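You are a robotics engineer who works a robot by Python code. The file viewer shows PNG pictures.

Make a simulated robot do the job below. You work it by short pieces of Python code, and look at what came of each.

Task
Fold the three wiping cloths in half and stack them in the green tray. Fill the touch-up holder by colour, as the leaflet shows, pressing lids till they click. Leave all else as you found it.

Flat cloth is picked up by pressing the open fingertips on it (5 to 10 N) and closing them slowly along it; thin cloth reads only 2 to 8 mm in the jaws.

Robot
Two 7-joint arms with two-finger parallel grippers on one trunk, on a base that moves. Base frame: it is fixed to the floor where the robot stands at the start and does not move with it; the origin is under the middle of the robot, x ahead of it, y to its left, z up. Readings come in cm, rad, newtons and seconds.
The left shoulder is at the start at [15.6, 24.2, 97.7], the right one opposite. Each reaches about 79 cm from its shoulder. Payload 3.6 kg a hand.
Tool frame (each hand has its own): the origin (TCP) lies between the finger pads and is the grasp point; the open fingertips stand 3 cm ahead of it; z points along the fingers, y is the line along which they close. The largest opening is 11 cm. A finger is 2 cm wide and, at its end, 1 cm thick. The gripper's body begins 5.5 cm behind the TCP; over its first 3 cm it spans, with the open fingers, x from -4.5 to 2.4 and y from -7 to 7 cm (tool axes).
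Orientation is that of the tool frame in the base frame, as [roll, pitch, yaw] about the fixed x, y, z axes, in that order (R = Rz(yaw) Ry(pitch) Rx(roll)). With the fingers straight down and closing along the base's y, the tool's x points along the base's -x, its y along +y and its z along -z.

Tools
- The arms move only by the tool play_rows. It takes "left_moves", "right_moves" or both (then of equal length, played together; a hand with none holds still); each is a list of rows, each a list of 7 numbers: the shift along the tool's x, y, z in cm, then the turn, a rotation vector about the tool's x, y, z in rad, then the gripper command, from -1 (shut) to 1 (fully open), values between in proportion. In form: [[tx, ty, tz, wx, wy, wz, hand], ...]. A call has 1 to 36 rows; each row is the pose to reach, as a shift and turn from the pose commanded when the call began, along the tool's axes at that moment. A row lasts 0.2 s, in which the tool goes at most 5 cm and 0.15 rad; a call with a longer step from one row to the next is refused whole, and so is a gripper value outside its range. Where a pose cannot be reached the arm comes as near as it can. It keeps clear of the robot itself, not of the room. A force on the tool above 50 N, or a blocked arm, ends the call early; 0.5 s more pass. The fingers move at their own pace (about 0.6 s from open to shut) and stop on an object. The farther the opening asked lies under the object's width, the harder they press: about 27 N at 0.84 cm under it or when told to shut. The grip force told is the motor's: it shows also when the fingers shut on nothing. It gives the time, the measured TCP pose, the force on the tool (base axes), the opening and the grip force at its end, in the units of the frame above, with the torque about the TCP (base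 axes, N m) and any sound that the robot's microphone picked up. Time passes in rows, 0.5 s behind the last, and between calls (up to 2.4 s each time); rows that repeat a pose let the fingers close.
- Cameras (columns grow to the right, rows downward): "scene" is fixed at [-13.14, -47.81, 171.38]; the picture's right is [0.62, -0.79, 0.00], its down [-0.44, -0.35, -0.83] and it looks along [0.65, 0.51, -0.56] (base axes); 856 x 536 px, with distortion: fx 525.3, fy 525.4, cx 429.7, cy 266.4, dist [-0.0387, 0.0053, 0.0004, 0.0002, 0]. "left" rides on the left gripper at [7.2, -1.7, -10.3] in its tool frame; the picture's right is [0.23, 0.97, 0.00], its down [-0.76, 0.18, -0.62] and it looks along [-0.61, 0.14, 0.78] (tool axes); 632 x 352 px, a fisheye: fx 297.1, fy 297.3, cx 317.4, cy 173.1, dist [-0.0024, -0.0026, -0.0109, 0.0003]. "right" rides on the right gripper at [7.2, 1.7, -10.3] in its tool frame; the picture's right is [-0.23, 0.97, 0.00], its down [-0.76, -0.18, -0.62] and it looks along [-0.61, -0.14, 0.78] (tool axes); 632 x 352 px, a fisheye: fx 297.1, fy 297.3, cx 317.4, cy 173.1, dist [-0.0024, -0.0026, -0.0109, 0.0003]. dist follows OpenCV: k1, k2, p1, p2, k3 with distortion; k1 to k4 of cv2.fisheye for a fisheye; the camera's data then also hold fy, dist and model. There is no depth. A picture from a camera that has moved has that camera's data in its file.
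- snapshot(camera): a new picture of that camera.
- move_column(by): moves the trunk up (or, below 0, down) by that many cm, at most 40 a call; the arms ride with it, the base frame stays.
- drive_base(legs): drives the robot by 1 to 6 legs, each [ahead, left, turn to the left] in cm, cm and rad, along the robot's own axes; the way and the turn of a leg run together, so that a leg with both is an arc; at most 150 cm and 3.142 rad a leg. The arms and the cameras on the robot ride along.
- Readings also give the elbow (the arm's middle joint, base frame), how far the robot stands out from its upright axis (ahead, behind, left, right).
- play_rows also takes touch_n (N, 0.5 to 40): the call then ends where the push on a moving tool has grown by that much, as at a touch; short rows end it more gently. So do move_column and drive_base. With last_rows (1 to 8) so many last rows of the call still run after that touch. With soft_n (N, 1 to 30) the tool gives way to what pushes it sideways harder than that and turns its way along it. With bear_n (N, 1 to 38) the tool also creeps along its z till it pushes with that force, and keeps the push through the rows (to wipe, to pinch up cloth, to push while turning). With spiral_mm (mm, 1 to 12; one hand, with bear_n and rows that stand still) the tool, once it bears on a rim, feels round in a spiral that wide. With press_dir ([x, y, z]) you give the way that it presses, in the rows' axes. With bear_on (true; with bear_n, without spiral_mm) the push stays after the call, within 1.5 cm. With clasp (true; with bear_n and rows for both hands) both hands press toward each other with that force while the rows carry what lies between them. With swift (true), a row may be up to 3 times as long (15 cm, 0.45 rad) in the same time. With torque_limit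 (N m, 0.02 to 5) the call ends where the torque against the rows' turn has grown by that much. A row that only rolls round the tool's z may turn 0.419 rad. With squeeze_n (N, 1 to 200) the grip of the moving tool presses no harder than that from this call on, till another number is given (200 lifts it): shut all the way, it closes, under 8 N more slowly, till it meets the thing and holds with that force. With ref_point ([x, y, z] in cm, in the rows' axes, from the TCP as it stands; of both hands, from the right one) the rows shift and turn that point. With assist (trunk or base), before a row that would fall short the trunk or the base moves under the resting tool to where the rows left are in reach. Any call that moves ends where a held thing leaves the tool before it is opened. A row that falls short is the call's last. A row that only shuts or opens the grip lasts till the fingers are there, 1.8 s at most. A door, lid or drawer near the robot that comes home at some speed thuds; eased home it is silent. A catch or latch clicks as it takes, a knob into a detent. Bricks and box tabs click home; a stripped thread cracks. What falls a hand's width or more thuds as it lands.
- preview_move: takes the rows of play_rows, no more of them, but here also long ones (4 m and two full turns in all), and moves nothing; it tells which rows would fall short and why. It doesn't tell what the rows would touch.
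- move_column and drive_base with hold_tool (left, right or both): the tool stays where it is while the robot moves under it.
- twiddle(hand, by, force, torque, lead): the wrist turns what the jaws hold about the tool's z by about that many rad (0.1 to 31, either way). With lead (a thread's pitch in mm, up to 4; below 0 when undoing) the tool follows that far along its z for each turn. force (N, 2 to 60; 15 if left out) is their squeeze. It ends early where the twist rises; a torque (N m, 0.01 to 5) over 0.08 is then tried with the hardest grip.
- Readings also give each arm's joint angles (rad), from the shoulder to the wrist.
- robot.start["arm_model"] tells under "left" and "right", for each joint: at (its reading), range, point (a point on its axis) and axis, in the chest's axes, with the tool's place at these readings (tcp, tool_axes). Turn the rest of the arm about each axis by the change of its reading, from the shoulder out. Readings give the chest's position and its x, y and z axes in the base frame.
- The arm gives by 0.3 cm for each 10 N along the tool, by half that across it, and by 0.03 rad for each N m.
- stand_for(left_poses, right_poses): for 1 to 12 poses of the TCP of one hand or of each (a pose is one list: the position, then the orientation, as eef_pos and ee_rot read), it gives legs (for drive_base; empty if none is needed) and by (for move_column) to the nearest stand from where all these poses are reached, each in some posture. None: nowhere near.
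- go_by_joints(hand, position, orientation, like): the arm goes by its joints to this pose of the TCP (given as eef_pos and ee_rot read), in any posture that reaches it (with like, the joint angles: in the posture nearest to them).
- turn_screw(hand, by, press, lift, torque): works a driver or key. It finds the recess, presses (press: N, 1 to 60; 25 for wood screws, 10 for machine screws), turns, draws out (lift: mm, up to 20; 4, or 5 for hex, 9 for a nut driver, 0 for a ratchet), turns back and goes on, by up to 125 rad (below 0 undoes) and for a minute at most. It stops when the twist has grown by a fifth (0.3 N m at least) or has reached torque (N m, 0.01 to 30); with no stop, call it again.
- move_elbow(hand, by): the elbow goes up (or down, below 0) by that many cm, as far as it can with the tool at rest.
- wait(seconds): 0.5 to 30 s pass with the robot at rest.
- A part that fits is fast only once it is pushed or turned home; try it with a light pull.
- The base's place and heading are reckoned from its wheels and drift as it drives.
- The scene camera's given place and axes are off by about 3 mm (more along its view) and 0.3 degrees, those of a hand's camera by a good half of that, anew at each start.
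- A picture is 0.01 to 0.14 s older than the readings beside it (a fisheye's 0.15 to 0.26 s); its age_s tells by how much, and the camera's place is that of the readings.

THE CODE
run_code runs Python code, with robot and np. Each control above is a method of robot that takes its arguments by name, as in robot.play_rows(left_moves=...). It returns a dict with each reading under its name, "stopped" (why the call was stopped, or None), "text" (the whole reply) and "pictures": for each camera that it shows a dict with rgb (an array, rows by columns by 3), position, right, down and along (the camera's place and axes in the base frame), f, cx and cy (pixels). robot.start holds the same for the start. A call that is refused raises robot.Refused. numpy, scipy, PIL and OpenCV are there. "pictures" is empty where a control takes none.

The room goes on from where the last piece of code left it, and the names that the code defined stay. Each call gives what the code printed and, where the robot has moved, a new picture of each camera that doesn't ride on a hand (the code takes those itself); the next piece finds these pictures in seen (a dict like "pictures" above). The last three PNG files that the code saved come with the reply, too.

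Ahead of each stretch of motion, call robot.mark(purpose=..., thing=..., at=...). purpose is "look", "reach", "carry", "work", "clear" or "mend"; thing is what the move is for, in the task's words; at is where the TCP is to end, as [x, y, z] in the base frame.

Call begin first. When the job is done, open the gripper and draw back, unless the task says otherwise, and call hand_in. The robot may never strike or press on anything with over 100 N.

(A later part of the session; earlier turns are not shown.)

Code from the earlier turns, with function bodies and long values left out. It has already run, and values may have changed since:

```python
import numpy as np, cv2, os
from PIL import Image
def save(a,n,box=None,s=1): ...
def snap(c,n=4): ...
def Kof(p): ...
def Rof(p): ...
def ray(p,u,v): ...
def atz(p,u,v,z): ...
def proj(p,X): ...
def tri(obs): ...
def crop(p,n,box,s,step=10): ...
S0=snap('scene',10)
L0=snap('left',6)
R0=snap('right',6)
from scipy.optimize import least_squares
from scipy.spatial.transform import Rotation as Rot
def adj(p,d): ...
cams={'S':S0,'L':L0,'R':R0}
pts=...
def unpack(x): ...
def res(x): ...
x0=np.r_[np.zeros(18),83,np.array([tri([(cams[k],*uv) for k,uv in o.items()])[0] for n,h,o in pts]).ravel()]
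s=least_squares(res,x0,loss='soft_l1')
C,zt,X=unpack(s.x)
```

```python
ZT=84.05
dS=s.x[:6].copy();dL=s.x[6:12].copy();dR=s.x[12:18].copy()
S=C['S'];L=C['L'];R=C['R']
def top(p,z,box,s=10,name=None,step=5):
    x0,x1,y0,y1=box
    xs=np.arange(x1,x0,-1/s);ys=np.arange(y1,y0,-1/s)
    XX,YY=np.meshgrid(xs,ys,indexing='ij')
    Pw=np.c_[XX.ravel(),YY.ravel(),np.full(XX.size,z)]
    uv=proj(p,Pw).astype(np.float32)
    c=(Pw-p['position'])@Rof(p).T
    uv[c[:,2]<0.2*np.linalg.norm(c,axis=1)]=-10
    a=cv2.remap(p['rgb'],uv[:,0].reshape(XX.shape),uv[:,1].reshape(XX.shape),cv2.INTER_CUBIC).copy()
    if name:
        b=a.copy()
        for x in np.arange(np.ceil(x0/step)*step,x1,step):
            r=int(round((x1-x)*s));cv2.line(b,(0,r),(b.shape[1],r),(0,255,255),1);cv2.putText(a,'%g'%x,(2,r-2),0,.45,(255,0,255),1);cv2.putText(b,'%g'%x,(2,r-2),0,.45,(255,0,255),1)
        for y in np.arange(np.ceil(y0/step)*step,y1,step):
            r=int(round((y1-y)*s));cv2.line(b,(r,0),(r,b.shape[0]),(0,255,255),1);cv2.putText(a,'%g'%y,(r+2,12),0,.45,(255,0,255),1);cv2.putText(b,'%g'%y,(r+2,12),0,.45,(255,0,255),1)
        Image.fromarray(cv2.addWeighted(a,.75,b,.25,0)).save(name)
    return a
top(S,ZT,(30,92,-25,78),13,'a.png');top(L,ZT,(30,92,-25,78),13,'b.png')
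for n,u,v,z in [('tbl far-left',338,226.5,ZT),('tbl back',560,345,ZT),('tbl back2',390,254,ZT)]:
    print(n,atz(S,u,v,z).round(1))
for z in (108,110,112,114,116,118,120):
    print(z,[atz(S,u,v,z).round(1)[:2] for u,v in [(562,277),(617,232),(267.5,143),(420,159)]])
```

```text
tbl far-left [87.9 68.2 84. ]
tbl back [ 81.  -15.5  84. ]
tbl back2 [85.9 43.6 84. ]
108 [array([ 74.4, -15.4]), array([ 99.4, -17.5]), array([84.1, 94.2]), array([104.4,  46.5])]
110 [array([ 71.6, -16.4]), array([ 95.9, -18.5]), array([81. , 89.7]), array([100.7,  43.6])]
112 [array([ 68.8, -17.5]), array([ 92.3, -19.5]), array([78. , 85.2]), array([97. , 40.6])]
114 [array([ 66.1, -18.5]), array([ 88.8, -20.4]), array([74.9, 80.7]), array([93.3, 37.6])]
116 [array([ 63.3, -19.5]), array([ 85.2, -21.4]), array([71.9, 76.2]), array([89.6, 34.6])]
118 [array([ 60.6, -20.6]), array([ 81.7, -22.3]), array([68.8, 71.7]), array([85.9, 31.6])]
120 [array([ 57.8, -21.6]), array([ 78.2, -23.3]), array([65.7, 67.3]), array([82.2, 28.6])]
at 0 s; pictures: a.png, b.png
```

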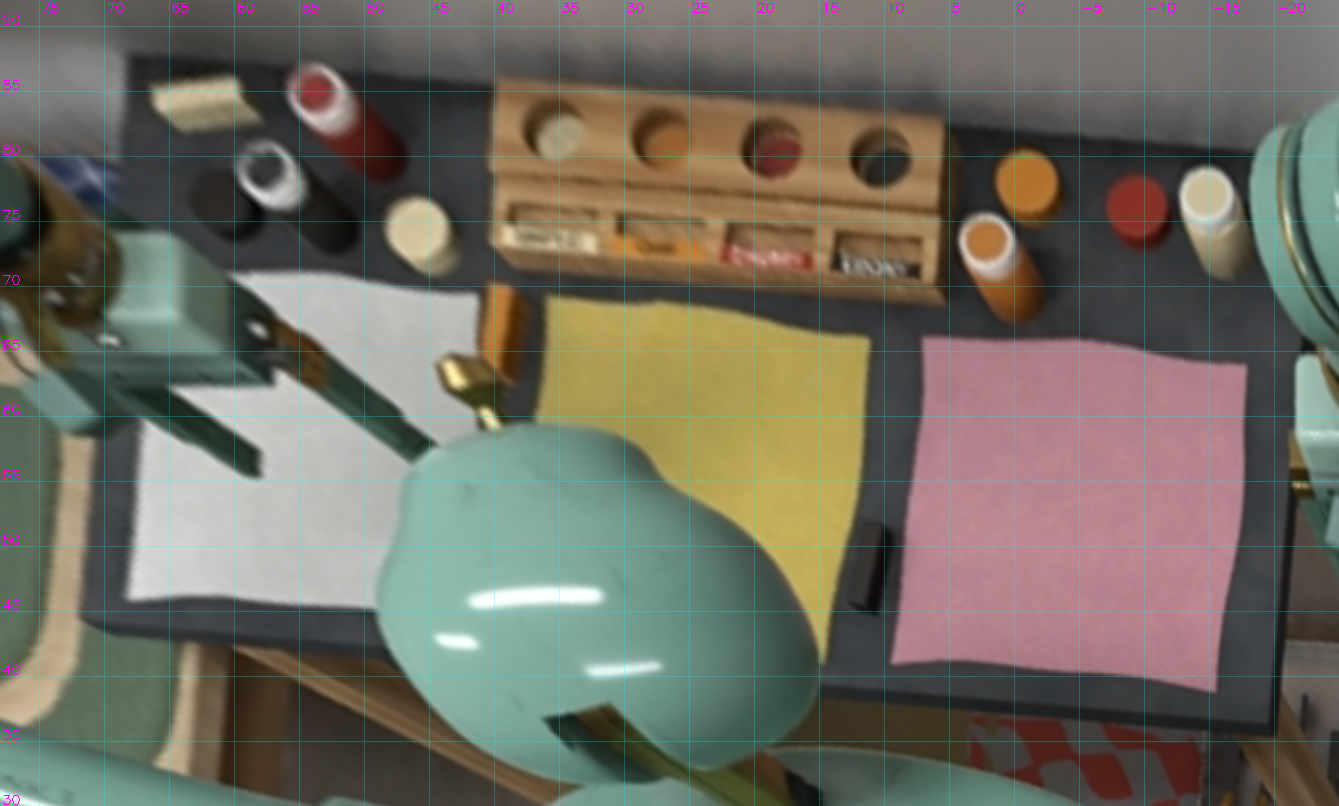

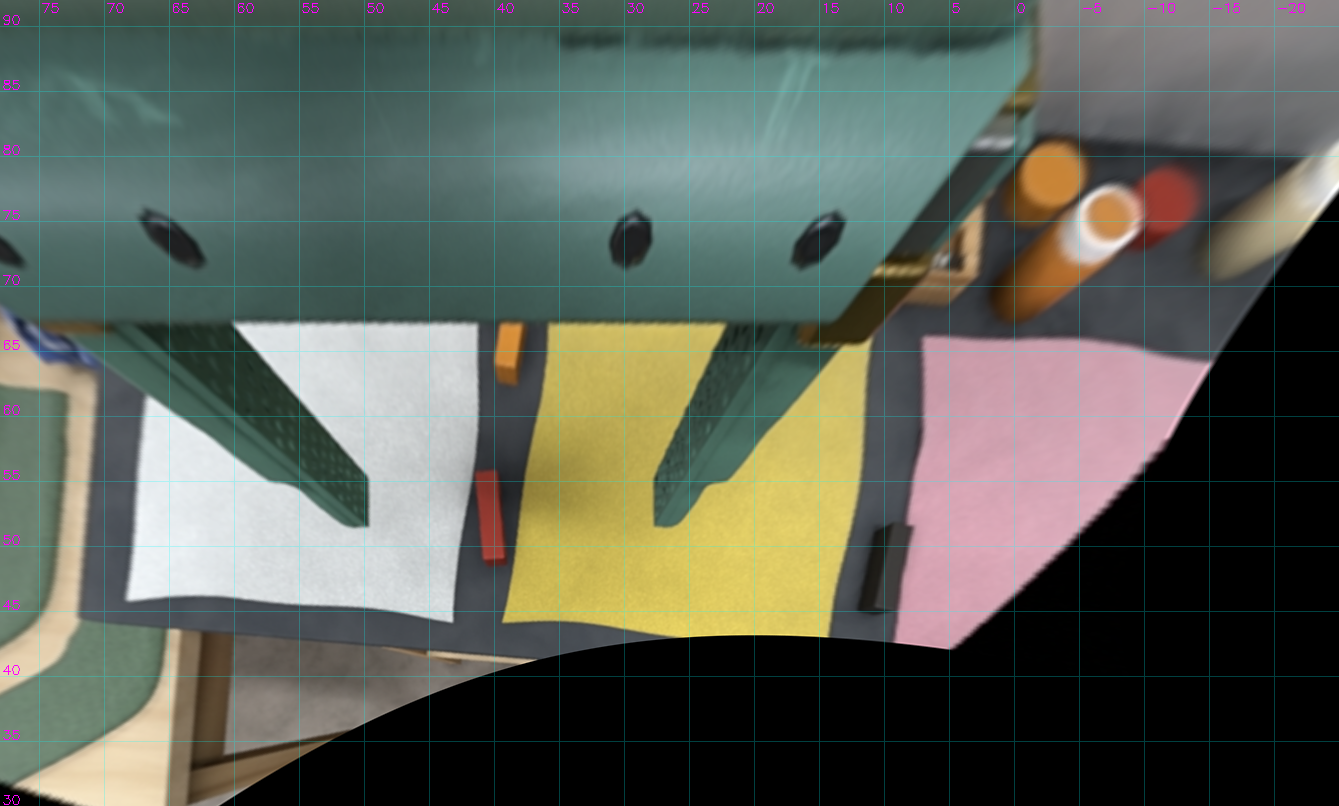

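```python
def vert(p,uv_top,uv_bot,zb):
    B=atz(p,*uv_bot,zb);d=ray(p,*uv_top);o=p['position']
    t=((B-o)[:2]@d[:2])/(d[:2]@d[:2]);return B.round(1),(o+t*d).round(1)
ZS=118.3
print('shelf thick',vert(S,(562,277),(561.2,282.6),116.5))
print('tray',vert(S,(522,238),(519,253.5),ZS),vert(S,(401.5,184),(402.5,200),ZS))
top(S,ZS+4,(55,92,-28,40),18,'a.png')
top(S,ZS,(55,92,-28,40),18,'b.png')
st=robot.start
def pose_of(r,h): return np.array(r[h+'_eef_pos']),Rot.from_euler('xyz',r[h+'_ee_rot'])
r=robot.stand_for(left_poses=[[70,19,123,3.14,0,-3.14],[72,19,137,3.14,0,-3.14]],right_poses=[[68,-3,123,3.14,0,-3.14],[70,-3,137,3.14,0,-3.14]]);print(r)
r=robot.preview_move(left_moves=[[-24,-17,-24,0,0,0,1]]);print(r)
print([m for m in dir(robot) if not m.startswith('_')])
crop(S0,'c.png',(100,170,340,400),5)
```

```text
shelf thick (array([ 61. , -20.4, 116.5]), array([ 61. , -20.4, 117.7]))
tray (array([ 62.1, -11. , 118.3]), array([ 62.2, -11.2, 121.7])) (array([ 65.2,  19.9, 118.3]), array([ 65.1,  20. , 122.2]))
{'stopped': None, 'text': 'legs: [[22.5, 22.5, 0.0], [0.0, 0.0, -0.262]]\nby: 50.0', 'legs': [[22.5, 22.5, 0.0], [0.0, 0.0, -0.262]], 'by': 50.0, 'pictures': {}}
{'stopped': None, 'text': 'left hand would fall short: row 1 (row 1: joint 5 at its end (1 is at the shoulder); short by 37.8 cm and 0.0 rad; no clear posture reaches the last pose from here; it does with the base 20.0 cm ahead and 0.0 to the left and the trunk moved by 30.0; with assist the robot looks for a place from which the rows are in reach)', 'left hand would fall short': 'row 1 (row 1: joint 5 at its end (1 is at the shoulder); short by 37.8 cm and 0.0 rad; no clear posture reaches the last pose from here; it does with the base 20.0 cm ahead and 0.0 to the left and the trunk moved by 30.0; with assist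 the robot looks for a place from which the rows are in reach)', 'pictures': {}}
['Refused', 'start']
at 0 s; pictures: scene, a.png, b.png, c.png
```

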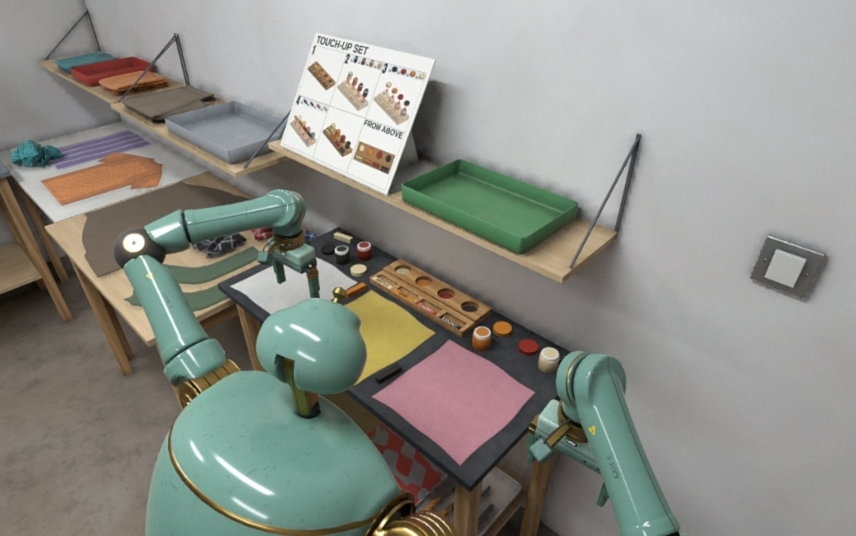

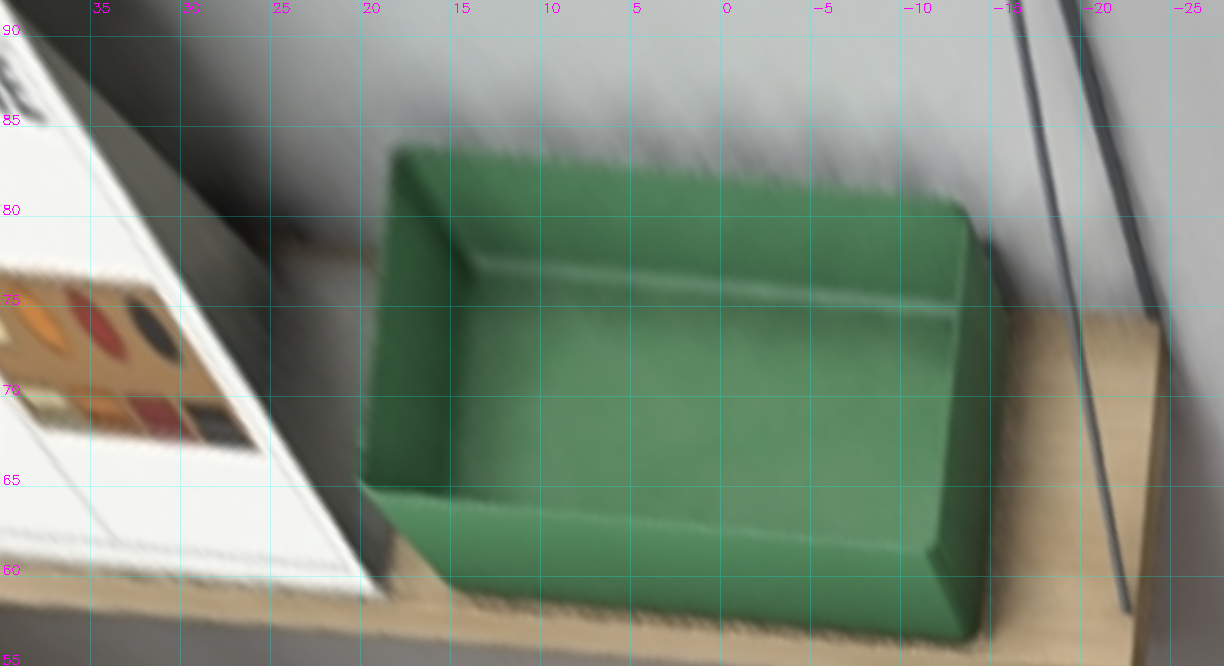

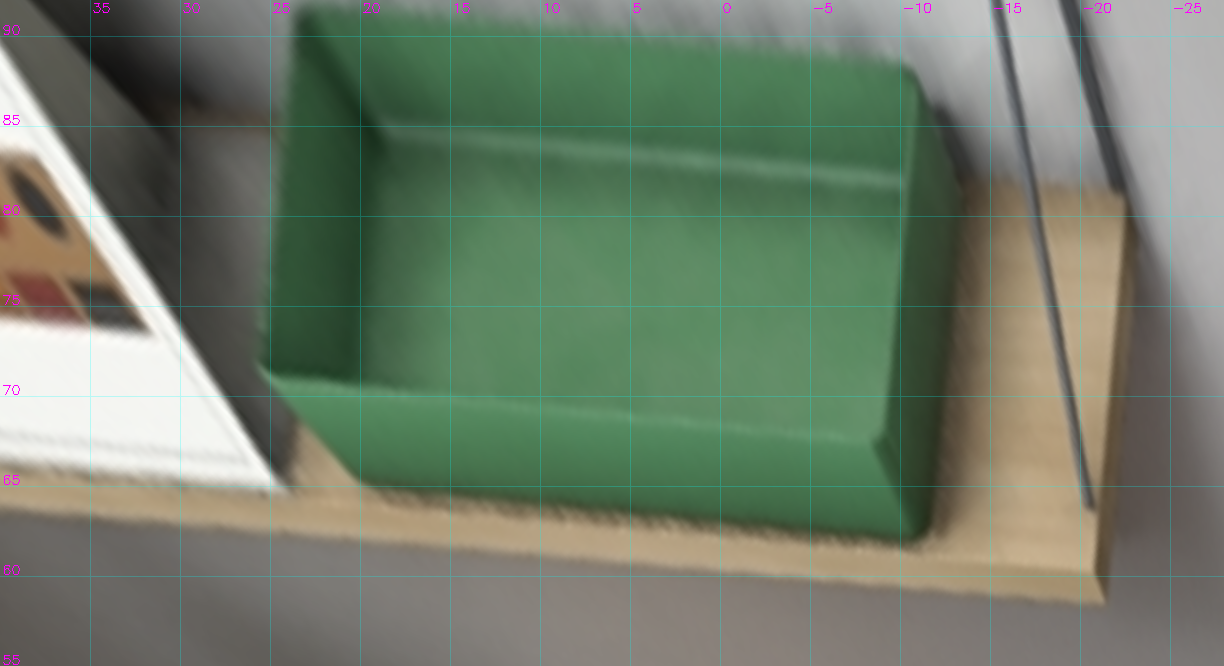

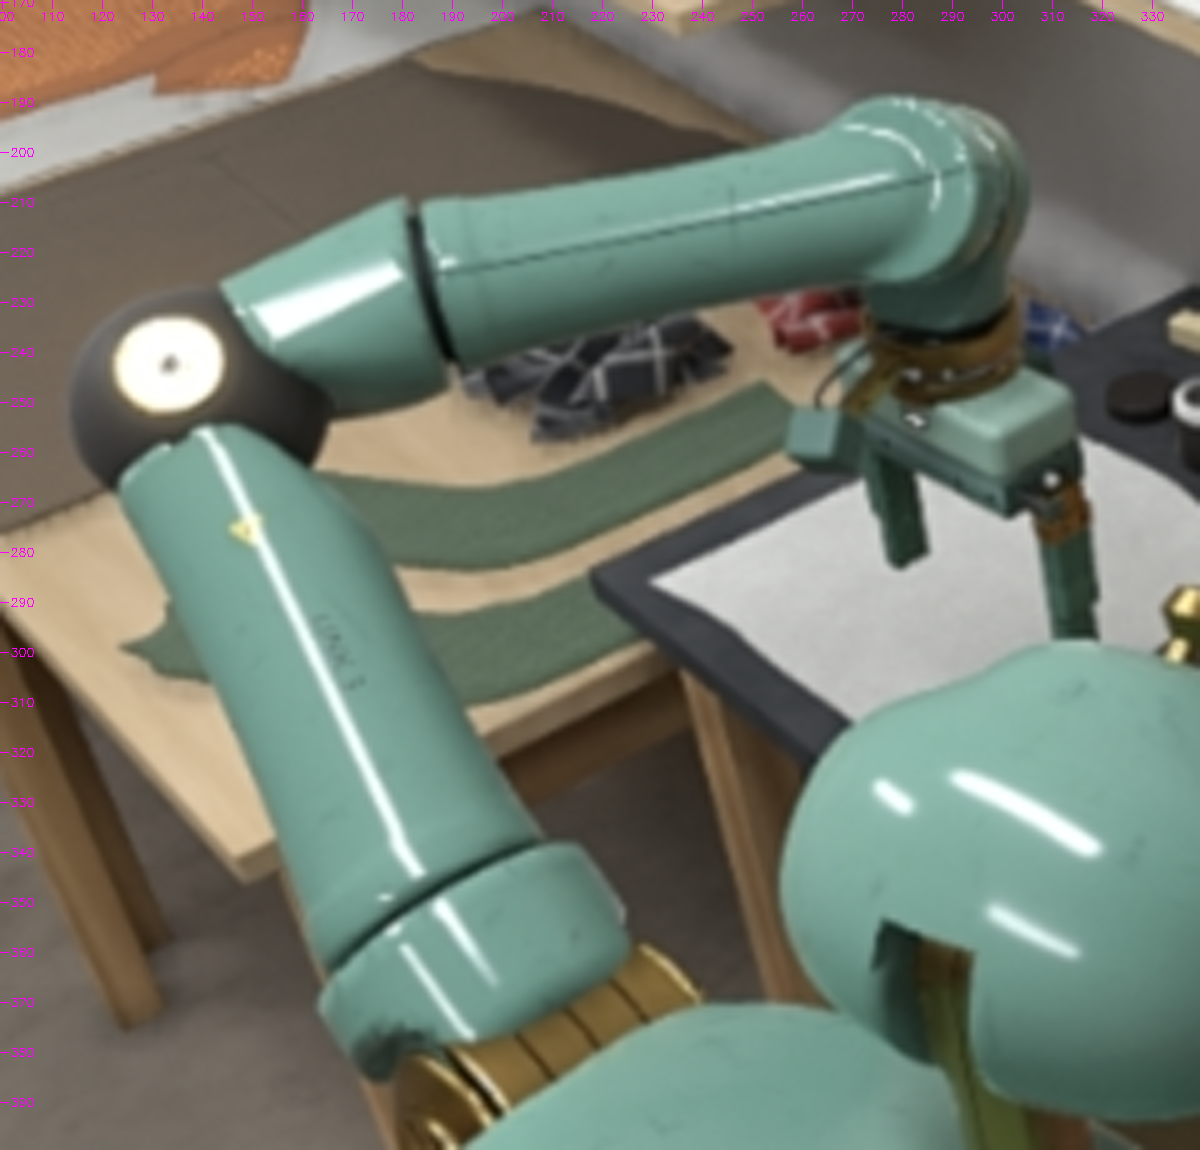

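```python
PSI=-0.088
U=np.array([np.cos(PSI),np.sin(PSI),0]);V=np.array([-np.sin(PSI),np.cos(PSI),0]);Z=np.array([0,0,1.])
def W(u,v,z): return u*U+v*V+z*Z
def T(p): p=np.asarray(p,float);return np.array([p@U,p@V,p[2]]).round(2)
def ori(yaw=0,tilt=0,psi=None):
    # yaw about vertical from the default (camera on robot side), then tilt about v so the fingers point forward
    psi=PSI if psi is None else psi
    R0=np.diag([-1.,1,-1])
    return Rot.from_euler('z',psi)*Rot.from_euler('y',-tilt)*Rot.from_euler('z',yaw)*Rot.from_matrix(R0)
def pl(p,R): return [float(x) for x in list(p)+list(R.as_euler('xyz'))]
AM=st['arm_model']
def fk(h,q,chest=None):
    m=AM[h];Rr=np.eye(3);t=np.zeros(3);pts=[];axs=[]
    for i in range(7):
        a=np.array(m['axis'][i]);a=a/np.linalg.norm(a);p=np.array(m['point'][i])
        pts.append(Rr@p+t);axs.append(Rr@a)
        Ri=Rot.from_rotvec(a*(q[i]-m['at'][i])).as_matrix()
        t=Rr@(p-Ri@p)+t;Rr=Rr@Ri
    tcp=Rr@np.array(m['tcp'])+t;Rt=Rr@np.array(m['tool_axes']).T
    pts=np.array(pts);axs=np.array(axs)
    if chest is not None:
        cp,cR=chest;tcp=cR@tcp+cp;Rt=cR@Rt;pts=pts@cR.T+cp;axs=axs@cR.T
    return tcp,Rt,pts,axs
def chest_of(r): return np.array(r['chest position']),np.array(r['chest axes']).T
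for h in ('left','right'):
    t_,R_,p_,a_=fk(h,st[h+'_joint angles'],chest_of(st));print(t_.round(1),R_.round(2).tolist(),p_.round(1).tolist())
print('tray',[T(atz(S,u,v,122.2)) for u,v in [(401,183.5),(459,158.5),(577.5,202.5),(523,238)]])
print('wall',T([87.9,68.2,84]),T([81,-15.5,84]))
print('shelf',[T(atz(S,u,v,118.3)) for u,v in [(562,277),(617,232),(267.5,143)]])
print('leaflet foot',[T(atz(S,u,v,118.3)) for u,v in [(387,194),(279.5,144.5),(417.5,161)]])
print('pink',[T(atz(S,u,v,ZT+.1)) for u,v in [(370.8,396.3),(459.6,465.2),(534.8,392),(448.5,338.6)]])
for tilt in (0.6,0.8,1.0):
  for yl in (-np.pi/2,np.pi/2):
    lp=[pl(W(53,10,87),ori(yl)),pl(W(77,19.5,138),ori(yl,tilt)),pl(W(66,19.5,122),ori(yl,tilt))]
    rp=[pl(W(53,-10,87),ori(np.pi/2)),pl(W(77,-0.5,138),ori(np.pi/2,tilt)),pl(W(66,-0.5,122),ori(np.pi/2,tilt))]
    print(tilt,yl,robot.stand_for(left_poses=lp,right_poses=rp)['text'])
```

```text
[46.4 36.9 99.7] [[-1.0, -0.0, 0.01], [-0.0, 1.0, 0.0], [-0.01, 0.0, -1.0]] [[15.6, 17.4, 97.7], [15.6, 24.2, 97.7], [16.1, 31.8, 103.1], [20.1, 48.9, 116.4], [29.2, 46.4, 118.4], [46.3, 36.9, 118.7], [46.3, 36.9, 113.2]]
[ 39.1 -34.9 100.2] [[-1.0, -0.0, -0.01], [-0.0, 1.0, -0.01], [0.01, -0.01, -1.0]] [[15.6, -17.4, 97.7], [15.6, -24.2, 97.7], [17.0, -33.3, 99.4], [22.6, -53.8, 105.2], [29.0, -49.0, 110.7], [39.3, -34.7, 119.2], [39.2, -34.8, 113.7]]
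tray [array([ 63.13,  25.86, 122.2 ]), array([ 82.19,  25.62, 122.2 ]), array([ 81.52,  -6.41, 122.2 ]), array([ 62.34,  -6.26, 122.2 ])]
wall [81.57 75.66 84.  ] [82.05 -8.32 84.  ]
shelf [array([ 61.75, -15.34, 118.3 ]), array([ 82.83, -15.26, 118.3 ]), array([ 61.82,  76.8 , 118.3 ])]
leaflet foot [array([ 62.86,  30.21, 118.3 ]), array([ 63.43,  73.41, 118.3 ]), array([ 80.93,  38.14, 118.3 ])]
pink [array([39.88, 13.01, 84.15]), array([ 39.92, -12.06,  84.15]), array([ 65.14, -12.26,  84.15]), array([65.24, 12.89, 84.15])]
0.6 -1.5707963267948966 legs: [[15.0, 0.0, 0.0]]
by: 40.0
0.6 1.5707963267948966 legs: [[15.0, 0.0, 0.0]]
by: 40.0
0.8 -1.5707963267948966 legs: [[15.0, 0.0, 0.0]]
by: 30.0
0.8 1.5707963267948966 legs: [[15.0, 0.0, 0.0]]
by: 30.0
1.0 -1.5707963267948966 legs: [[15.0, 0.0, 0.0]]
by: 30.0
1.0 1.5707963267948966 legs: [[15.0, 0.0, 0.0]]
by: 30.0
at 0 s; pictures: scene
```

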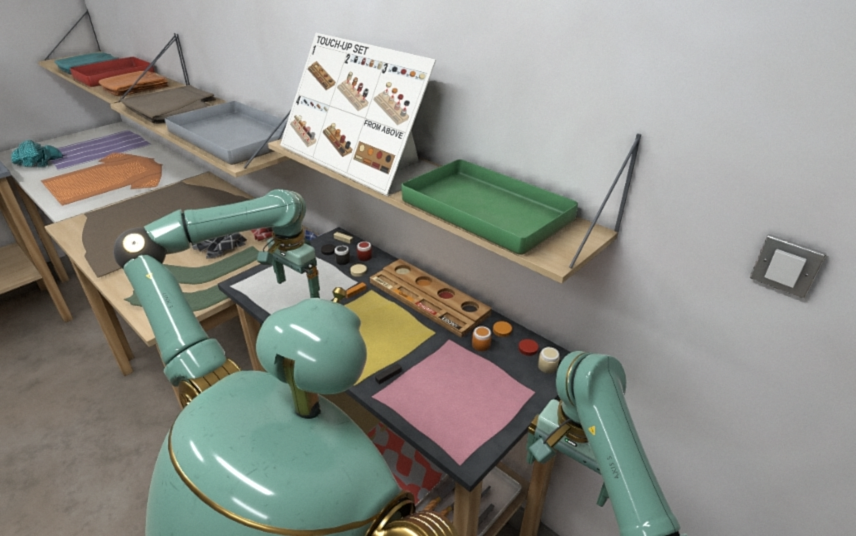

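```python
import time
t0=time.time()
Rf=ori(0,np.pi/2,0)
for z in (88,98,108,118,128,138,150):
    lo,hi=70,105;last=None
    for i in range(5):
        m=(lo+hi)/2
        r=robot.stand_for(left_poses=[pl([m,24.2,z],Rf)])
        if r.get('legs')==[]: lo=m;last=r.get('by')
        else: hi=m
    print(z,lo,last,round(time.time()-t0))
```

```text
solution.py:74: UserWarning: Gimbal lock detected. Setting third angle to zero since it is not possible to uniquely determine all angles.
88 82.03125 0.0 1
98 83.125 0.0 1
108 82.03125 0.0 2
118 78.75 0.0 2
128 73.28125 10.0 3
138 70 None 4
150 70 None 4
at 0 s; pictures: scene
```

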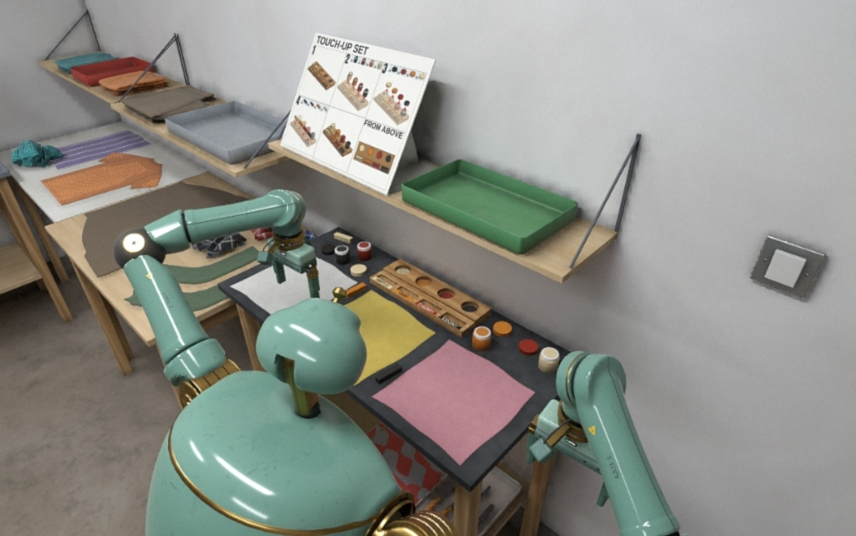

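```python
import warnings;warnings.filterwarnings('ignore')
for z in (123,128,133,138,144,150,160,170):
    lo,hi=50,90;last=None
    for i in range(7):
        m=(lo+hi)/2
        r=robot.stand_for(left_poses=[pl([m,24.2,z],Rf)])
        if r.get('legs')==[]: lo=m;last=r.get('by')
        else: hi=m
    print(z,lo,last)
# true reach of the left arm now: pointing ahead
p,Rl=pose_of(st,'left')
def row(p0,R0,p,R,g): return list(R0.inv().apply(np.asarray(p)-p0))+list((R0.inv()*R).as_rotvec())+[g]
for x in (85,90,93,96):
    print(x,robot.preview_move(left_moves=[row(p,Rl,[x,24.2,98],Rf,1)])['text'])
```

```text
123 76.25 0.0
128 74.0625 10.0
133 71.5625 10.0
138 70.3125 20.0
144 67.1875 20.0
150 66.875 30.0
160 65.3125 40.0
170 64.6875 50.0
85 every row is in reach
90 left hand would fall short: row 1 (row 1: joint 2 at its end (1 is at the shoulder); short by 2.6 cm and 0.087 rad; another posture of the arm reaches the last pose; with assist the robot looks for a place from which the rows are in reach)
93 left hand would fall short: row 1 (row 1: joint 2 at its end (1 is at the shoulder); short by 5.8 cm and 0.192 rad; another posture of the arm reaches the last pose; with assist the robot looks for a place from which the rows are in reach)
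96 left hand would fall short: row 1 (row 1: joint 2 at its end (1 is at the shoulder); short by 8.9 cm and 0.262 rad; the last pose is in reach with the trunk moved by -5.0 cm; with assist the robot looks for a place from which the rows are in reach)
at 0 s; pictures: scene
```

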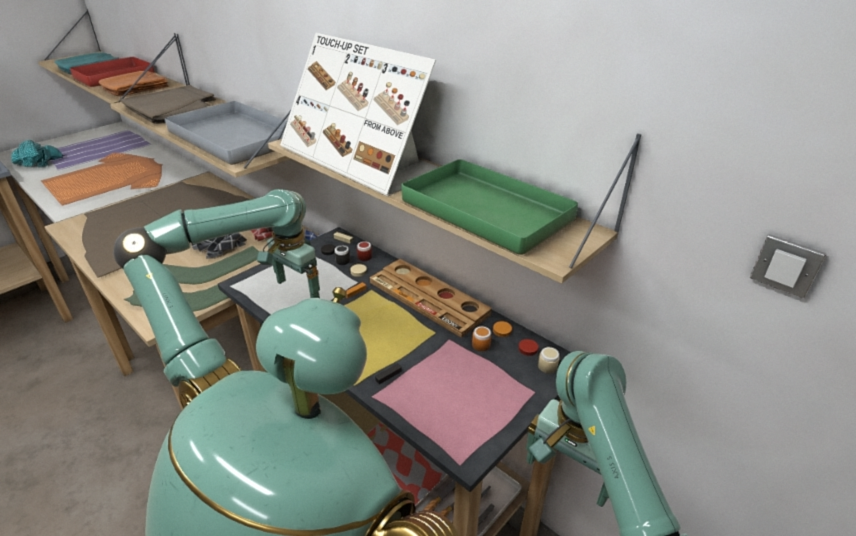

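```python
RG={h:np.array(AM[h]['range']) for h in AM}
def chest_guess(by,bu=0,bv=0,head=PSI):
    x=np.interp(by,[-10,0,10,20,30,40,50],[20,13.78,8.8,5.1,2.5,0.9,0.3]);bow=np.arcsin(x/36.1)
    Rz=Rot.from_euler('z',head)
    return W(bu,bv,0)+Rz.apply([x,0,98.42+by]),(Rz*Rot.from_euler('y',bow)).as_matrix()
def ik(h,p,R,chest,q0,wq=0.0,qref=None,it=80,elb=None):
    q=np.array(q0,float);Rm=R.as_matrix();lo,hi=RG[h].T
    for k in range(it):
        t,Rt,pts,axs=fk(h,q,chest)
        e=np.r_[(p-t)/20,Rot.from_matrix(Rm@Rt.T).as_rotvec()]
        J=np.r_[np.cross(axs,t-pts).T/20,axs.T]
        Jp=J.T@np.linalg.inv(J@J.T+1e-4*np.eye(6));dq=Jp@e
        mid=(lo+hi)/2;half=(hi-lo)/2
        g=-0.3*((q-mid)/half)**7*wq
        N=np.eye(7)-np.linalg.pinv(J)@J
        if elb is not None:
            Je=np.r_[np.cross(axs[:3],pts[3]-pts[:3])[:,2],np.zeros(4)]/20
            n=N@Je;g=g+n*(elb-pts[3][2])/20/(n@n+0.01)*0.5
        dq+=N@g
        m=np.abs(dq).max()
        if m>.3: dq*=.3/m
        q=np.clip(q+dq,lo,hi)
        if m<1e-3: break
    t,Rt,pts,axs=fk(h,q,chest)
    return q,np.linalg.norm(t-p)+20*np.linalg.norm(Rot.from_matrix(Rm@Rt.T).as_rotvec()),pts
def allik(h,p,R,chest,n=40,**k):
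    out=[];rng=np.random.default_rng(0)
    for i in range(n):
        q,e,pts=ik(h,p,R,chest,rng.uniform(*RG[h].T),**k)
        if e<.3 and not any(np.abs(q-o[0]).max()<.35 for o in out): out.append((q,pts))
    return out
np.set_printoptions(suppress=True,precision=2,linewidth=170)
ch=chest_guess(22,6,4)
for h,yaw,v0,v1 in [('left',-np.pi/2,10.3,19.7),('left',np.pi/2,10.3,19.7),('right',np.pi/2,-9.7,-.3),('right',-np.pi/2,-9.7,-.3)]:
    keys=[(W(52.5,v0,87),0,108),(W(50,v0,100),0.2,110),(W(48,v1,120),0.7,112),(W(55,v1,137),1.0,115),(W(76,v1,135),1.0,122),(W(66,v1,122),.8,116)]
    print(h,yaw)
    for q,pts in allik(h,keys[0][0],ori(yaw),ch,n=25,elb=108):
        if q[1]>1.57: continue
        print(' branch')
        for p,tl,el in keys:
            q,e,pts=ik(h,p,ori(yaw,tl),ch,q,elb=el);print('   ',q,round(e,1),T(pts[3]))
```

```text
left -1.5707963267948966
 branch
    [ 1.27  0.36 -1.46  1.6   1.77 -1.87  0.25] 0.0 [ 40.16  36.4  107.99]
    [ 1.32  0.38 -1.2   1.96  2.01 -2.39  0.74] 0.0 [ 40.66  37.37 110.01]
    [ 1.65  0.51 -0.88  2.27  2.86 -2.86  2.21] 25.1 [ 40.92  41.33 120.8 ]
    [ 2.13  0.18 -0.96  1.46  2.86 -2.86  3.  ] 54.9 [ 40.    31.43 134.83]
    [ 2.25 -0.23 -0.47  0.1   2.86 -2.86  2.91] 85.7 [ 36.82  19.92 138.13]
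    [ 2.08 -0.16  0.43  0.3   2.86 -2.86  3.  ] 91.1 [ 40.27  24.26 134.15]
 branch
    [ 1.27  0.36 -1.46  1.6  -2.56  1.87  2.2 ] 0.0 [ 40.16  36.41 108.01]
    [ 1.33  0.39 -1.22  1.97 -2.86  2.36  2.1 ] 1.7 [ 40.76  37.52 110.42]
    [ 1.52  0.6  -0.72  2.39 -2.86  2.86  1.28] 19.8 [ 39.32  44.15 117.57]
    [ 1.71  0.43 -0.46  2.09 -2.86  2.86  0.72] 33.0 [ 41.31  40.11 123.18]
    [ 1.77  0.18 -0.63  1.14 -2.86  1.97  1.4 ] 16.9 [ 43.22  32.05 124.92]
    [ 1.57  0.48 -0.87  1.74 -2.86  2.26  1.64] 11.3 [ 41.22  40.56 118.45]
left 1.5707963267948966
 branch
    [ 1.27  0.36 -1.46  1.6  -2.56  1.87 -0.94] 0.0 [ 40.16  36.41 107.99]
    [ 1.33  0.39 -1.22  1.97 -2.86  2.36 -1.04] 1.7 [ 40.76  37.52 110.42]
    [ 1.52  0.6  -0.72  2.39 -2.86  2.86 -1.86] 19.8 [ 39.32  44.15 117.57]
    [ 1.71  0.43 -0.46  2.1  -2.86  2.86 -2.42] 33.0 [ 41.31  40.11 123.18]
    [ 1.77  0.18 -0.63  1.14 -2.86  1.97 -1.74] 16.9 [ 43.22  32.05 124.92]
    [ 1.57  0.48 -0.88  1.74 -2.86  2.26 -1.5 ] 11.3 [ 41.22  40.55 118.45]
 branch
    [ 1.27  0.36 -1.46  1.6   1.77 -1.87 -2.89] 0.0 [ 40.16  36.4  107.99]
    [ 1.32  0.38 -1.2   1.96  2.01 -2.39 -2.4 ] 0.0 [ 40.66  37.36 110.01]
    [ 1.65  0.51 -0.88  2.27  2.86 -2.86 -0.93] 25.1 [ 40.92  41.32 120.8 ]
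    [ 2.16  0.16 -1.01  1.41  2.86 -2.86  0.07] 59.3 [ 39.72  30.58 135.5 ]
    [ 1.66 -0.27  0.15  1.09  0.33 -1.95  2.2 ] 0.0 [ 42.79  20.4  122.01]
    [ 1.4  -0.4   0.57  1.94 -0.29 -2.19  1.7 ] 35.7 [ 41.27  17.42 114.02]
right 1.5707963267948966
 branch
    [ 1.23  0.56 -1.4   1.71  1.76 -1.87  0.15] 0.0 [ 37.59 -34.43 107.99]
    [ 1.27  0.61 -1.13  2.08  2.01 -2.34  0.6 ] 0.0 [ 37.58 -35.95 110.01]
    [ 1.79  0.11 -1.1   2.    2.86 -2.86  2.73] 32.7 [ 43.54 -21.1  124.36]
    [ 2.25 -0.24 -1.01  0.99  2.86 -2.86  3.  ] 57.9 [ 36.99 -10.22 136.99]
    [ 2.09 -0.31 -0.36  0.4   2.86 -2.86  3.  ] 82.5 [ 38.66  -9.74 133.92]
    [ 1.97 -0.32 -0.66  0.4   2.86 -2.86  3.  ] 70.9 [ 39.86  -8.7  130.27]
 branch
    [ 1.23  0.56 -1.4   1.71 -2.57  1.87  2.1 ] 0.0 [ 37.59 -34.44 108.01]
    [ 1.27  0.61 -1.13  2.08 -2.86  2.34  2.  ] 0.2 [ 37.59 -35.97 110.05]
    [ 1.62  0.26 -0.9   2.24 -2.86  2.86  1.34] 26.0 [ 43.25 -26.13 119.69]
    [ 1.77  0.18 -0.57  2.02 -2.86  2.86  0.75] 40.1 [ 43.24 -24.15 124.75]
    [ 1.82 -0.1  -0.52  1.01 -2.86  2.05  1.38] 27.8 [ 42.85 -15.54 126.43]
    [ 1.64  0.18 -0.94  1.59 -2.86  2.38  1.66] 18.5 [ 43.64 -23.59 120.05]
right -1.5707963267948966
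 branch
    [ 1.23  0.56 -1.4   1.72 -2.57  1.87 -1.04] 0.0 [ 37.58 -34.44 107.99]
    [ 1.27  0.61 -1.13  2.08 -2.86  2.34 -1.14] 0.2 [ 37.58 -35.98 110.05]
    [ 1.62  0.27 -0.9   2.24 -2.86  2.86 -1.8 ] 26.0 [ 43.25 -26.14 119.69]
    [ 1.77  0.18 -0.57  2.02 -2.86  2.86 -2.4 ] 40.1 [ 43.24 -24.16 124.75]
    [ 1.82 -0.1  -0.52  1.01 -2.86  2.05 -1.76] 27.8 [ 42.85 -15.55 126.43]
    [ 1.64  0.18 -0.94  1.59 -2.86  2.38 -1.48] 18.5 [ 43.64 -23.6  120.05]
 branch
    [ 1.23  0.56 -1.4   1.71  1.76 -1.87 -3.  ] 0.0 [ 37.59 -34.43 107.99]
    [ 1.27  0.61 -1.13  2.08  2.01 -2.34 -2.55] 0.0 [ 37.58 -35.95 110.01]
    [ 1.79  0.11 -1.1   2.    2.86 -2.86 -0.41] 32.7 [ 43.54 -21.11 124.35]
    [ 2.26 -0.2  -0.79  0.63  2.83 -2.79  0.71] 72.0 [ 36.92 -12.07 138.06]
    [ 1.76 -0.4   0.02  0.83  0.23 -1.81  2.38] 0.0 [ 41.08  -8.22 124.85]
    [ 1.31 -0.4   0.3   1.99 -0.88 -2.05  1.82] 62.0 [ 40.43  -8.76 111.75]
at 0 s; pictures: none, as the robot has not moved
```

```python
def rod(a,t):
    K=np.array([[0,-a[2],a[1]],[a[2],0,-a[0]],[-a[1],a[0],0]]);return np.eye(3)+np.sin(t)*K+(1-np.cos(t))*K@K
def sp1(a,p,q):
    p=p-a*(a@p);q=q-a*(a@q);return np.arctan2(a@np.cross(p,q),p@q)
def euler3(a1,a2,a3,Rm):
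    # R(a1,t1)R(a2,t2)R(a3,t3)=Rm
    q=Rm@a3;p=a3;c=a1@a2
    al=(c*(a2@p)-a1@q)/(c*c-1);be=(c*(a1@q)-a2@p)/(c*c-1);n=np.cross(a1,a2)
    g2=(1-al*al-be*be-2*al*be*c)/(n@n)
    if g2<0: return []
    out=[]
    for sg in (1,-1):
        z=al*a1+be*a2+sg*np.sqrt(g2)*n
        t2=sp1(a2,p,z);t1=sp1(a1,z,q);R3=(rod(a1,t1)@rod(a2,t2)).T@Rm
        x=np.cross(a3,a2);out.append(np.array([t1,t2,sp1(a3,x,R3@x)]))
    return out
wrap=lambda a:(a+np.pi)%(2*np.pi)-np.pi
GEO={}
for h in AM:
    m=AM[h];A=np.array(m['axis']);A=A/np.linalg.norm(A,axis=1)[:,None];Pp=np.array(m['point'])
    GEO[h]=dict(A=A,sh=Pp[1],el=Pp[3],wr=Pp[5],at=np.array(m['at']),tcp=np.array(m['tcp']),Rt=Rot.from_matrix(np.array(m['tool_axes']).T).as_matrix())
def ikc(h,p,R,chest,sw):
    """sw: swivel, 0 = elbow down, +90deg = elbow outward"""
    g=GEO[h];A=g['A'];cp,cR=chest
    Rm=cR.T@R.as_matrix()@g['Rt'].T;pc=cR.T@(np.asarray(p)-cp)
    w=pc+Rm@(g['wr']-g['tcp'])-g['sh'];D=np.linalg.norm(w)
    a=A[3];u=g['wr']-g['el'];v=g['sh']-g['el'];up=u-a*(a@u);vp=v-a*(a@v)
    d2=D*D-(a@(u-v))**2;c=(up@up+vp@vp-d2)/(2*np.linalg.norm(up)*np.linalg.norm(vp))
    if abs(c)>1: return []
    t0=sp1(a,u,v);ts=[t0+np.arccos(c),t0-np.arccos(c)]
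    t4=max(ts,key=lambda t:wrap(t+g['at'][3]));t4=wrap(t4+g['at'][3])-g['at'][3]
    w0=g['el']+rod(a,t4)@u-g['sh'];e0=g['el']-g['sh']
    n0=w0/np.linalg.norm(w0);m0=e0-n0*(n0@e0);m0/=np.linalg.norm(m0)
    n=w/D;dn=cR.T@np.array([0,0,-1.]);dn=dn-n*(n@dn);dn/=np.linalg.norm(dn)
    ou=np.cross(n,dn)*(1 if h=='left' else -1)
    m1=np.cos(sw)*dn+np.sin(sw)*ou
    Rs=np.c_[n,m1,np.cross(n,m1)]@np.c_[n0,m0,np.cross(n0,m0)].T
    out=[]
    for t in euler3(A[0],A[1],A[2],Rs):
        for tw in euler3(A[4],A[5],A[6],(Rs@rod(a,t4)).T@Rm):
            q=wrap(np.r_[t,t4,tw]+g['at']);out.append(q)
    return out
def margin(h,q): return np.minimum(q-RG[h][:,0],RG[h][:,1]-q).min()
SW=np.radians(np.arange(0,181,10))
def table(h,keys,ch,verbose=True):
    for name,p,R in keys:
        s_=''
        for br in (-1,1):
            for sw in SW:
                qs=[q for q in ikc(h,p,R,ch,sw) if q[1]<1.57 and q[1]>-1.57 and np.sign(q[5])==br]
                mg=max([margin(h,q) for q in qs],default=-9)
                s_+='.' if mg<0 else str(min(9,int(mg*10)))
            s_+='  |  '
        print(f'{name:22s}',s_)
print('sw 0..180 ; left block J6<0, right block J6>0')
for by,bu,bv in [(22,6,4),(32,8,4)]:
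  ch=chest_guess(by,bu,bv)
  for h,yaw,v0,v1 in [('left',-np.pi/2,10.3,19.7),('left',np.pi/2,10.3,19.7),('right',np.pi/2,-9.7,-.3)]:
    print(by,h,yaw)
    table(h,[(str((u,z,tl)),W(u,v,z),ori(yaw,tl)) for u,v,z,tl in [(52.5,v0,87,0),(53,v0,100,.4),(55,v0,110,.9),(55,v1,122,1.1),(56,v1,135,1.2),(66,v1,136,1.1),(76,v1,135,1.1),(72,v1,127,.9),(66,v1,122,.8)]],ch)
```

```text
sw 0..180 ; left block J6<0, right block J6>0
22 left -1.5707963267948966
(52.5, 87, 0)          ..0235777765320....  |  ..02...13554320....  |  
(53, 100, 0.4)         .....14555554321...  |  .....1..02310......  |  
(55, 110, 0.9)         021001233333333110.  |  02100121...0..1110.  |  
(55, 122, 1.1)         .....01111111110...  |  .....01...010..0...  |  
(56, 135, 1.2)         ......24444420.....  |  ......1..02320.....  |  
(66, 136, 1.1)         1334457887643210...  |  13341...02443210...  |  
(76, 135, 1.1)         2344567778765310...  |  2320...013565310...  |  
(72, 127, 0.9)         2345677889764310...  |  23320..013564310...  |  
(66, 122, 0.8)         001234677776421....  |  00122...1346421....  |  
22 left 1.5707963267948966
(52.5, 87, 0)          ..021111000........  |  ..02...13565320....  |  
(53, 100, 0.4)         .....14444433321...  |  .....1..02454321...  |  
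(55, 110, 0.9)         0.0001233333333110.  |  02100121...0123110.  |  
(55, 122, 1.1)         .....01111111110...  |  .....01...011110...  |  
(56, 135, 1.2)         ......22222220.....  |  ......1..02320.....  |  
(66, 136, 1.1)         1210...............  |  13341...02443210...  |  
(76, 135, 1.1)         2344332211111110...  |  2320...013565310...  |  
(72, 127, 0.9)         2321100000000010...  |  23320..013564310...  |  
(66, 122, 0.8)         0..................  |  00122...1346421....  |  
22 right 1.5707963267948966
(52.5, 87, 0)          ...135677765310....  |  ...10..13565310....  |  
(53, 100, 0.4)         .....2444444320....  |  .....0..023210.....  |  
(55, 110, 0.9)         2111222222222210...  |  2111221....0..10...  |  
(55, 122, 1.1)         .0.....1333333320..  |  .0.....11...1..00..  |  
(56, 135, 1.2)         .......135554310...  |  .......10..13210...  |  
(66, 136, 1.1)         .01234556666532210.  |  .012320..023532210.  |  
(76, 135, 1.1)         .0122344445444310..  |  .0120...023444310..  |  
(72, 127, 0.9)         .0123445556554310..  |  .0121...023554310..  |  
(66, 122, 0.8)         .0223456667664320..  |  .02231...13544320..  |  
32 left -1.5707963267948966
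(52.5, 87, 0)          234456666664310....  |  231...023554310....  |  
(53, 100, 0.4)         234456666665321....  |  23431....110..0....  |  
(55, 110, 0.9)         2333333333333210...  |  233333310.....00...  |  
(55, 122, 1.1)         111111111111110....  |  11111111...........  |  
(56, 135, 1.2)         1100122222222210...  |  1100121....00..0...  |  
(66, 136, 1.1)         234566666666421....  |  234310...02321.....  |  
(76, 135, 1.1)         234567788986431....  |  2320....0134321....  |  
(72, 127, 0.9)         234567899986421....  |  2331....0234321....  |  
(66, 122, 0.8)         235566666666420....  |  23421...0133210....  |  
32 left 1.5707963267948966
(52.5, 87, 0)          210...........0....  |  231...023564310....  |  
(53, 100, 0.4)         1..011223334321....  |  23431....123321....  |  
(55, 110, 0.9)         220.023333333210...  |  233333310.....00...  |  
(55, 122, 1.1)         111..0111111110....  |  11111111...........  |  
(56, 135, 1.2)         10.0122222222210...  |  1100121....01210...  |  
(66, 136, 1.1)         2320.....000111....  |  234310...023421....  |  
(76, 135, 1.1)         234432110..........  |  2320....0134431....  |  
(72, 127, 0.9)         2332100............  |  2331....0234421....  |  
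(66, 122, 0.8)         2210......00000....  |  23421...0134420....  |  
32 right 1.5707963267948966
(52.5, 87, 0)          345677888864310....  |  3320...13464310....  |  
(53, 100, 0.4)         344555555554310....  |  34431....121..0....  |  
(55, 110, 0.9)         222222222222210....  |  22222210...........  |  
(55, 122, 1.1)         0233333333333332100  |  0233333320....11100  |  
(56, 135, 1.2)         .010.0124444443210.  |  .010.0121...0..010.  |  
(66, 136, 1.1)         .0234556677765321..  |  .023420...02210....  |  
(76, 135, 1.1)         01223445555554210..  |  01221....02343210..  |  
(72, 127, 0.9)         0123445666665421...  |  01221....1243221...  |  
(66, 122, 0.8)         01234566777654210..  |  012320...023210....  |
at 0 s; pictures: none, as the robot has not moved
```

```python
def atv(p,u,v,vv):
    d=ray(p,u,v);o=p['position'];return o+d*(vv-o@V)/(d@V)
print('leaflet top',T(atv(S,435,59,30.2)))
print('yellow',[T(atz(S,u,v,ZT+.1)) for u,v in [(352.5,385.3),(435.2,332.2),(370.8,289)]],T(atz(L,349,38,ZT+.1)))
print('white',[T(atz(L,u,v,ZT+.1)) for u,v in [(555.5,132.7),(389.3,49.2)]],T(atz(S,357.5,282,ZT+.1)))
for z in (70,74,78): print('next table',z,[T(atz(S,u,v,z)) for u,v in [(149,342),(218,306)]],[T(atz(L,u,v,z)) for u,v in [(594,10),(549,108)]])
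# camera housing extent on the left hand
pL,RL=pose_of(st,'left')
for uv in [(257,260),(258,251),(267,251),(266,263)]:
    d=ray(S,*uv);o=S['position'];X=o+d*((35-o[1])/d[1]);print(RL.inv().apply(X-pL))
for by,bu,bv in [(26,5,15)]:
  ch=chest_guess(by,bu,bv)
  for h,yaw,sg in [('left',-np.pi/2,1),('right',np.pi/2,-1)]:
    print(by,h,yaw)
    v1=8.9+9*sg
    table(h,[(str((u,v,z,tl)),W(u,v,z),ori(yaw,tl)) for u,v,z,tl in [(52.5,.4+9*sg,87,0),(52.5,30+9*sg,87,0),(53,.4+9*sg,100,.4),(53,30+9*sg,100,.4),(55,v1,110,.9),(55,v1,122,1.1),(56,v1,135,1.2),(66,v1,136,1.1),(76,v1,135,1.1),(72,v1,127,.9),(66,v1,122,.8)]],ch)
```

```text
leaflet top [ 78.43  30.2  144.81]
yellow [array([39.24, 18.33, 84.15]), array([64.75, 16.86, 84.15]), array([65.79, 41.89, 84.15])] [40.45 43.11 84.15]
white [array([39.66, 71.94, 84.15]), array([40.12, 46.82, 84.15])] [65.42 47.08 84.15]
next table 70 [array([17.78, 83.87, 70.  ]), array([39.64, 84.51, 70.  ])] [array([16.03, 83.49, 70.  ]), array([38.45, 84.33, 70.  ])]
next table 74 [array([16.74, 78.63, 74.  ]), array([37.74, 79.25, 74.  ])] [array([18.02, 78.98, 74.  ]), array([38.19, 79.73, 74.  ])]
next table 78 [array([15.7 , 73.39, 78.  ]), array([35.83, 73.98, 78.  ])] [array([20.01, 74.46, 78.  ]), array([37.92, 75.13, 78.  ])]
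[ 10.02  -1.82 -11.79]
[  9.34  -1.81 -13.66]
[  7.3   -1.82 -12.6 ]
[  8.12  -1.82 -10.01]
26 left -1.5707963267948966
(52.5, 9.4, 87, 0)     001222333332210....  |  001...023332210....  |  
(52.5, 39, 87, 0)      12245689997531.....  |  1221...1356531.....  |  
(53, 9.4, 100, 0.4)    .0123344444432210..  |  .01220..022100.....  |  
(53, 39, 100, 0.4)     .0124444444410.....  |  .0120..0124410.....  |  
(55, 17.9, 110, 0.9)   023444444444442100.  |  02344431......1100.  |  
(55, 17.9, 122, 1.1)   .022112344444443210  |  .02211230...0..1210  |  
(56, 17.9, 135, 1.2)   ..000013455554310..  |  ..0000120..0210....  |  
(66, 17.9, 136, 1.1)   .01234455666654210.  |  .012310...13432210.  |  
(76, 17.9, 135, 1.1)   .0122334444443310..  |  .0110...013443310..  |  
(72, 17.9, 127, 0.9)   .0123344555554310..  |  .0121...023554310..  |  
(66, 17.9, 122, 0.8)   .0223455666664310..  |  .02220...13443210..  |  
26 right 1.5707963267948966
(52.5, -8.6, 87, 0)    12245689997531.....  |  1221...1356531.....  |  
(52.5, 21, 87, 0)      001122333322210....  |  001...023322210....  |  
(53, -8.6, 100, 0.4)   ..124444444420.....  |  ..120...124420.....  |  
(53, 21, 100, 0.4)     .0123344444332210..  |  .01220..022100.....  |  
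(55, -0.09999999999999964, 110, 0.9) 222222222222210....  |  2222220......00....  |  
(55, -0.09999999999999964, 122, 1.1) 1222222222222210...  |  1222221....0..00...  |  
(56, -0.09999999999999964, 135, 1.2) 0...02333333310....  |  0...020...1220.....  |  
(66, -0.09999999999999964, 136, 1.1) 1345678888764310...  |  13431...01344310...  |  
(76, -0.09999999999999964, 135, 1.1) 2344566777765310...  |  2310...013465310...  |  
(72, -0.09999999999999964, 127, 0.9) 2345677888864310...  |  2331...013464310...  |  
(66, -0.09999999999999964, 122, 0.8) 233456788886421....  |  23331...1245421....  |
at 0 s; pictures: none, as the robot has not moved
```

```python
LAST={}
def rep(r,full=False):
    global LAST
    if 'left_eef_pos' in r: LAST=r
    print('t',r.get('time_s'),'stopped:',r.get('stopped'))
    known=set(st.keys())
    for k,v in r.items():
        if k not in known: print('  ',k,':',v)
    for h in ('left','right'):
        print(' ',h,'uvz',T(r[h+'_eef_pos']),'F',r[h+'_contact_force'],'w',r[h+'_width'],'g',r[h+'_grip_force'],'q',np.array(r[h+'_joint angles']),'elb',T(r[h+'_elbow']))
    if full: print('  ',{k:r[k] for k in ['robot x, y, heading','stands out','chest position','chest axes','trunk travel left (down, up)']})
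    return r
robot.mark(purpose='reach',thing='pink wiping cloth',at=W(52.5,9.9,87).tolist())
r=rep(robot.move_column(by=26),True)
print(r['text'])
```

```text
t 3.7 stopped: None
  left uvz [ 43.05  40.76 125.61] F [0.0, -0.4, 0.1] w 11.01 g 0.2 q [-0.35  2.39  0.51  1.54  2.86 -1.81  0.91] elb [ 14.25  45.83 144.59]
  right uvz [ 42.12 -31.27 126.05] F [-0.1, 0.1, 0.3] w 11.01 g 0.1 q [ 2.16  1.14 -1.49  1.84 -2.37  2.72  2.78] elb [ 23.83 -49.3  131.89]
   {'robot x, y, heading': [-0.24, 0.17, 0.002], 'stands out': [52.0, 29.0, 52.0, 58.0], 'chest position': [3.7, -0.01, 124.43], 'chest axes': [[0.9949, 0.0, -0.1012], [0.0, 1.0, 0.0], [0.1012, 0.0, 0.9949]], 'trunk travel left (down, up)': [-35.8, 40.5]}
time_s: 3.7
left_eef_pos: [46.47, 36.82, 125.61]
left_ee_rot: [-3.14, 0.012, 3.14]
left_contact_force: [0.0, -0.4, 0.1]
left_wrist_torque: [0.07, 0.02, 0.01]
left_width: 11.01
left_grip_force: 0.2
left_joint angles: [-0.347, 2.389, 0.506, 1.543, 2.857, -1.806, 0.906]
left_elbow: [18.22, 44.4, 144.59]
right_eef_pos: [39.21, -34.85, 126.05]
right_ee_rot: [-3.135, -0.005, -3.14]
right_contact_force: [-0.1, 0.1, 0.3]
right_wrist_torque: [-0.01, 0.0, -0.01]
right_width: 11.01
right_grip_force: 0.1
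right_joint angles: [2.161, 1.136, -1.487, 1.845, -2.367, 2.717, 2.777]
right_elbow: [19.41, -51.2, 131.89]
trunk travel left (down, up): [-35.8, 40.5]
robot x, y, heading: [-0.24, 0.17, 0.002]
stands out: [52.0, 29.0, 52.0, 58.0]
chest position: [3.7, -0.01, 124.43]
chest axes: [[0.9949, 0.0, -0.1012], [0.0, 1.0, 0.0], [0.1012, 0.0, 0.9949]]
at 4 s; pictures: scene
```

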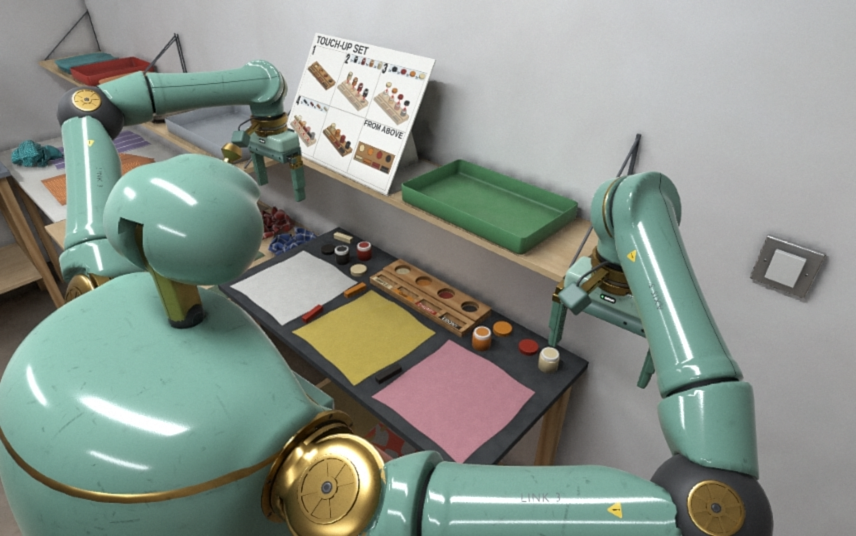

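```python
def cam_corr(p,d):
    return adj(p,d)
S1r=snap('scene',10);S1=adj(S1r,dS);L1=adj(snap('left',4),dL);R1=adj(snap('right',4),dR)
top(S1,ZT,(30,92,-25,78),13,'a.png')
crop(L1,'b.png',(0,0,632,352),2,40);crop(R1,'c.png',(316,0,632,352),3,20)
```

```text
at 4 s; pictures: a.png, b.png, c.png
```

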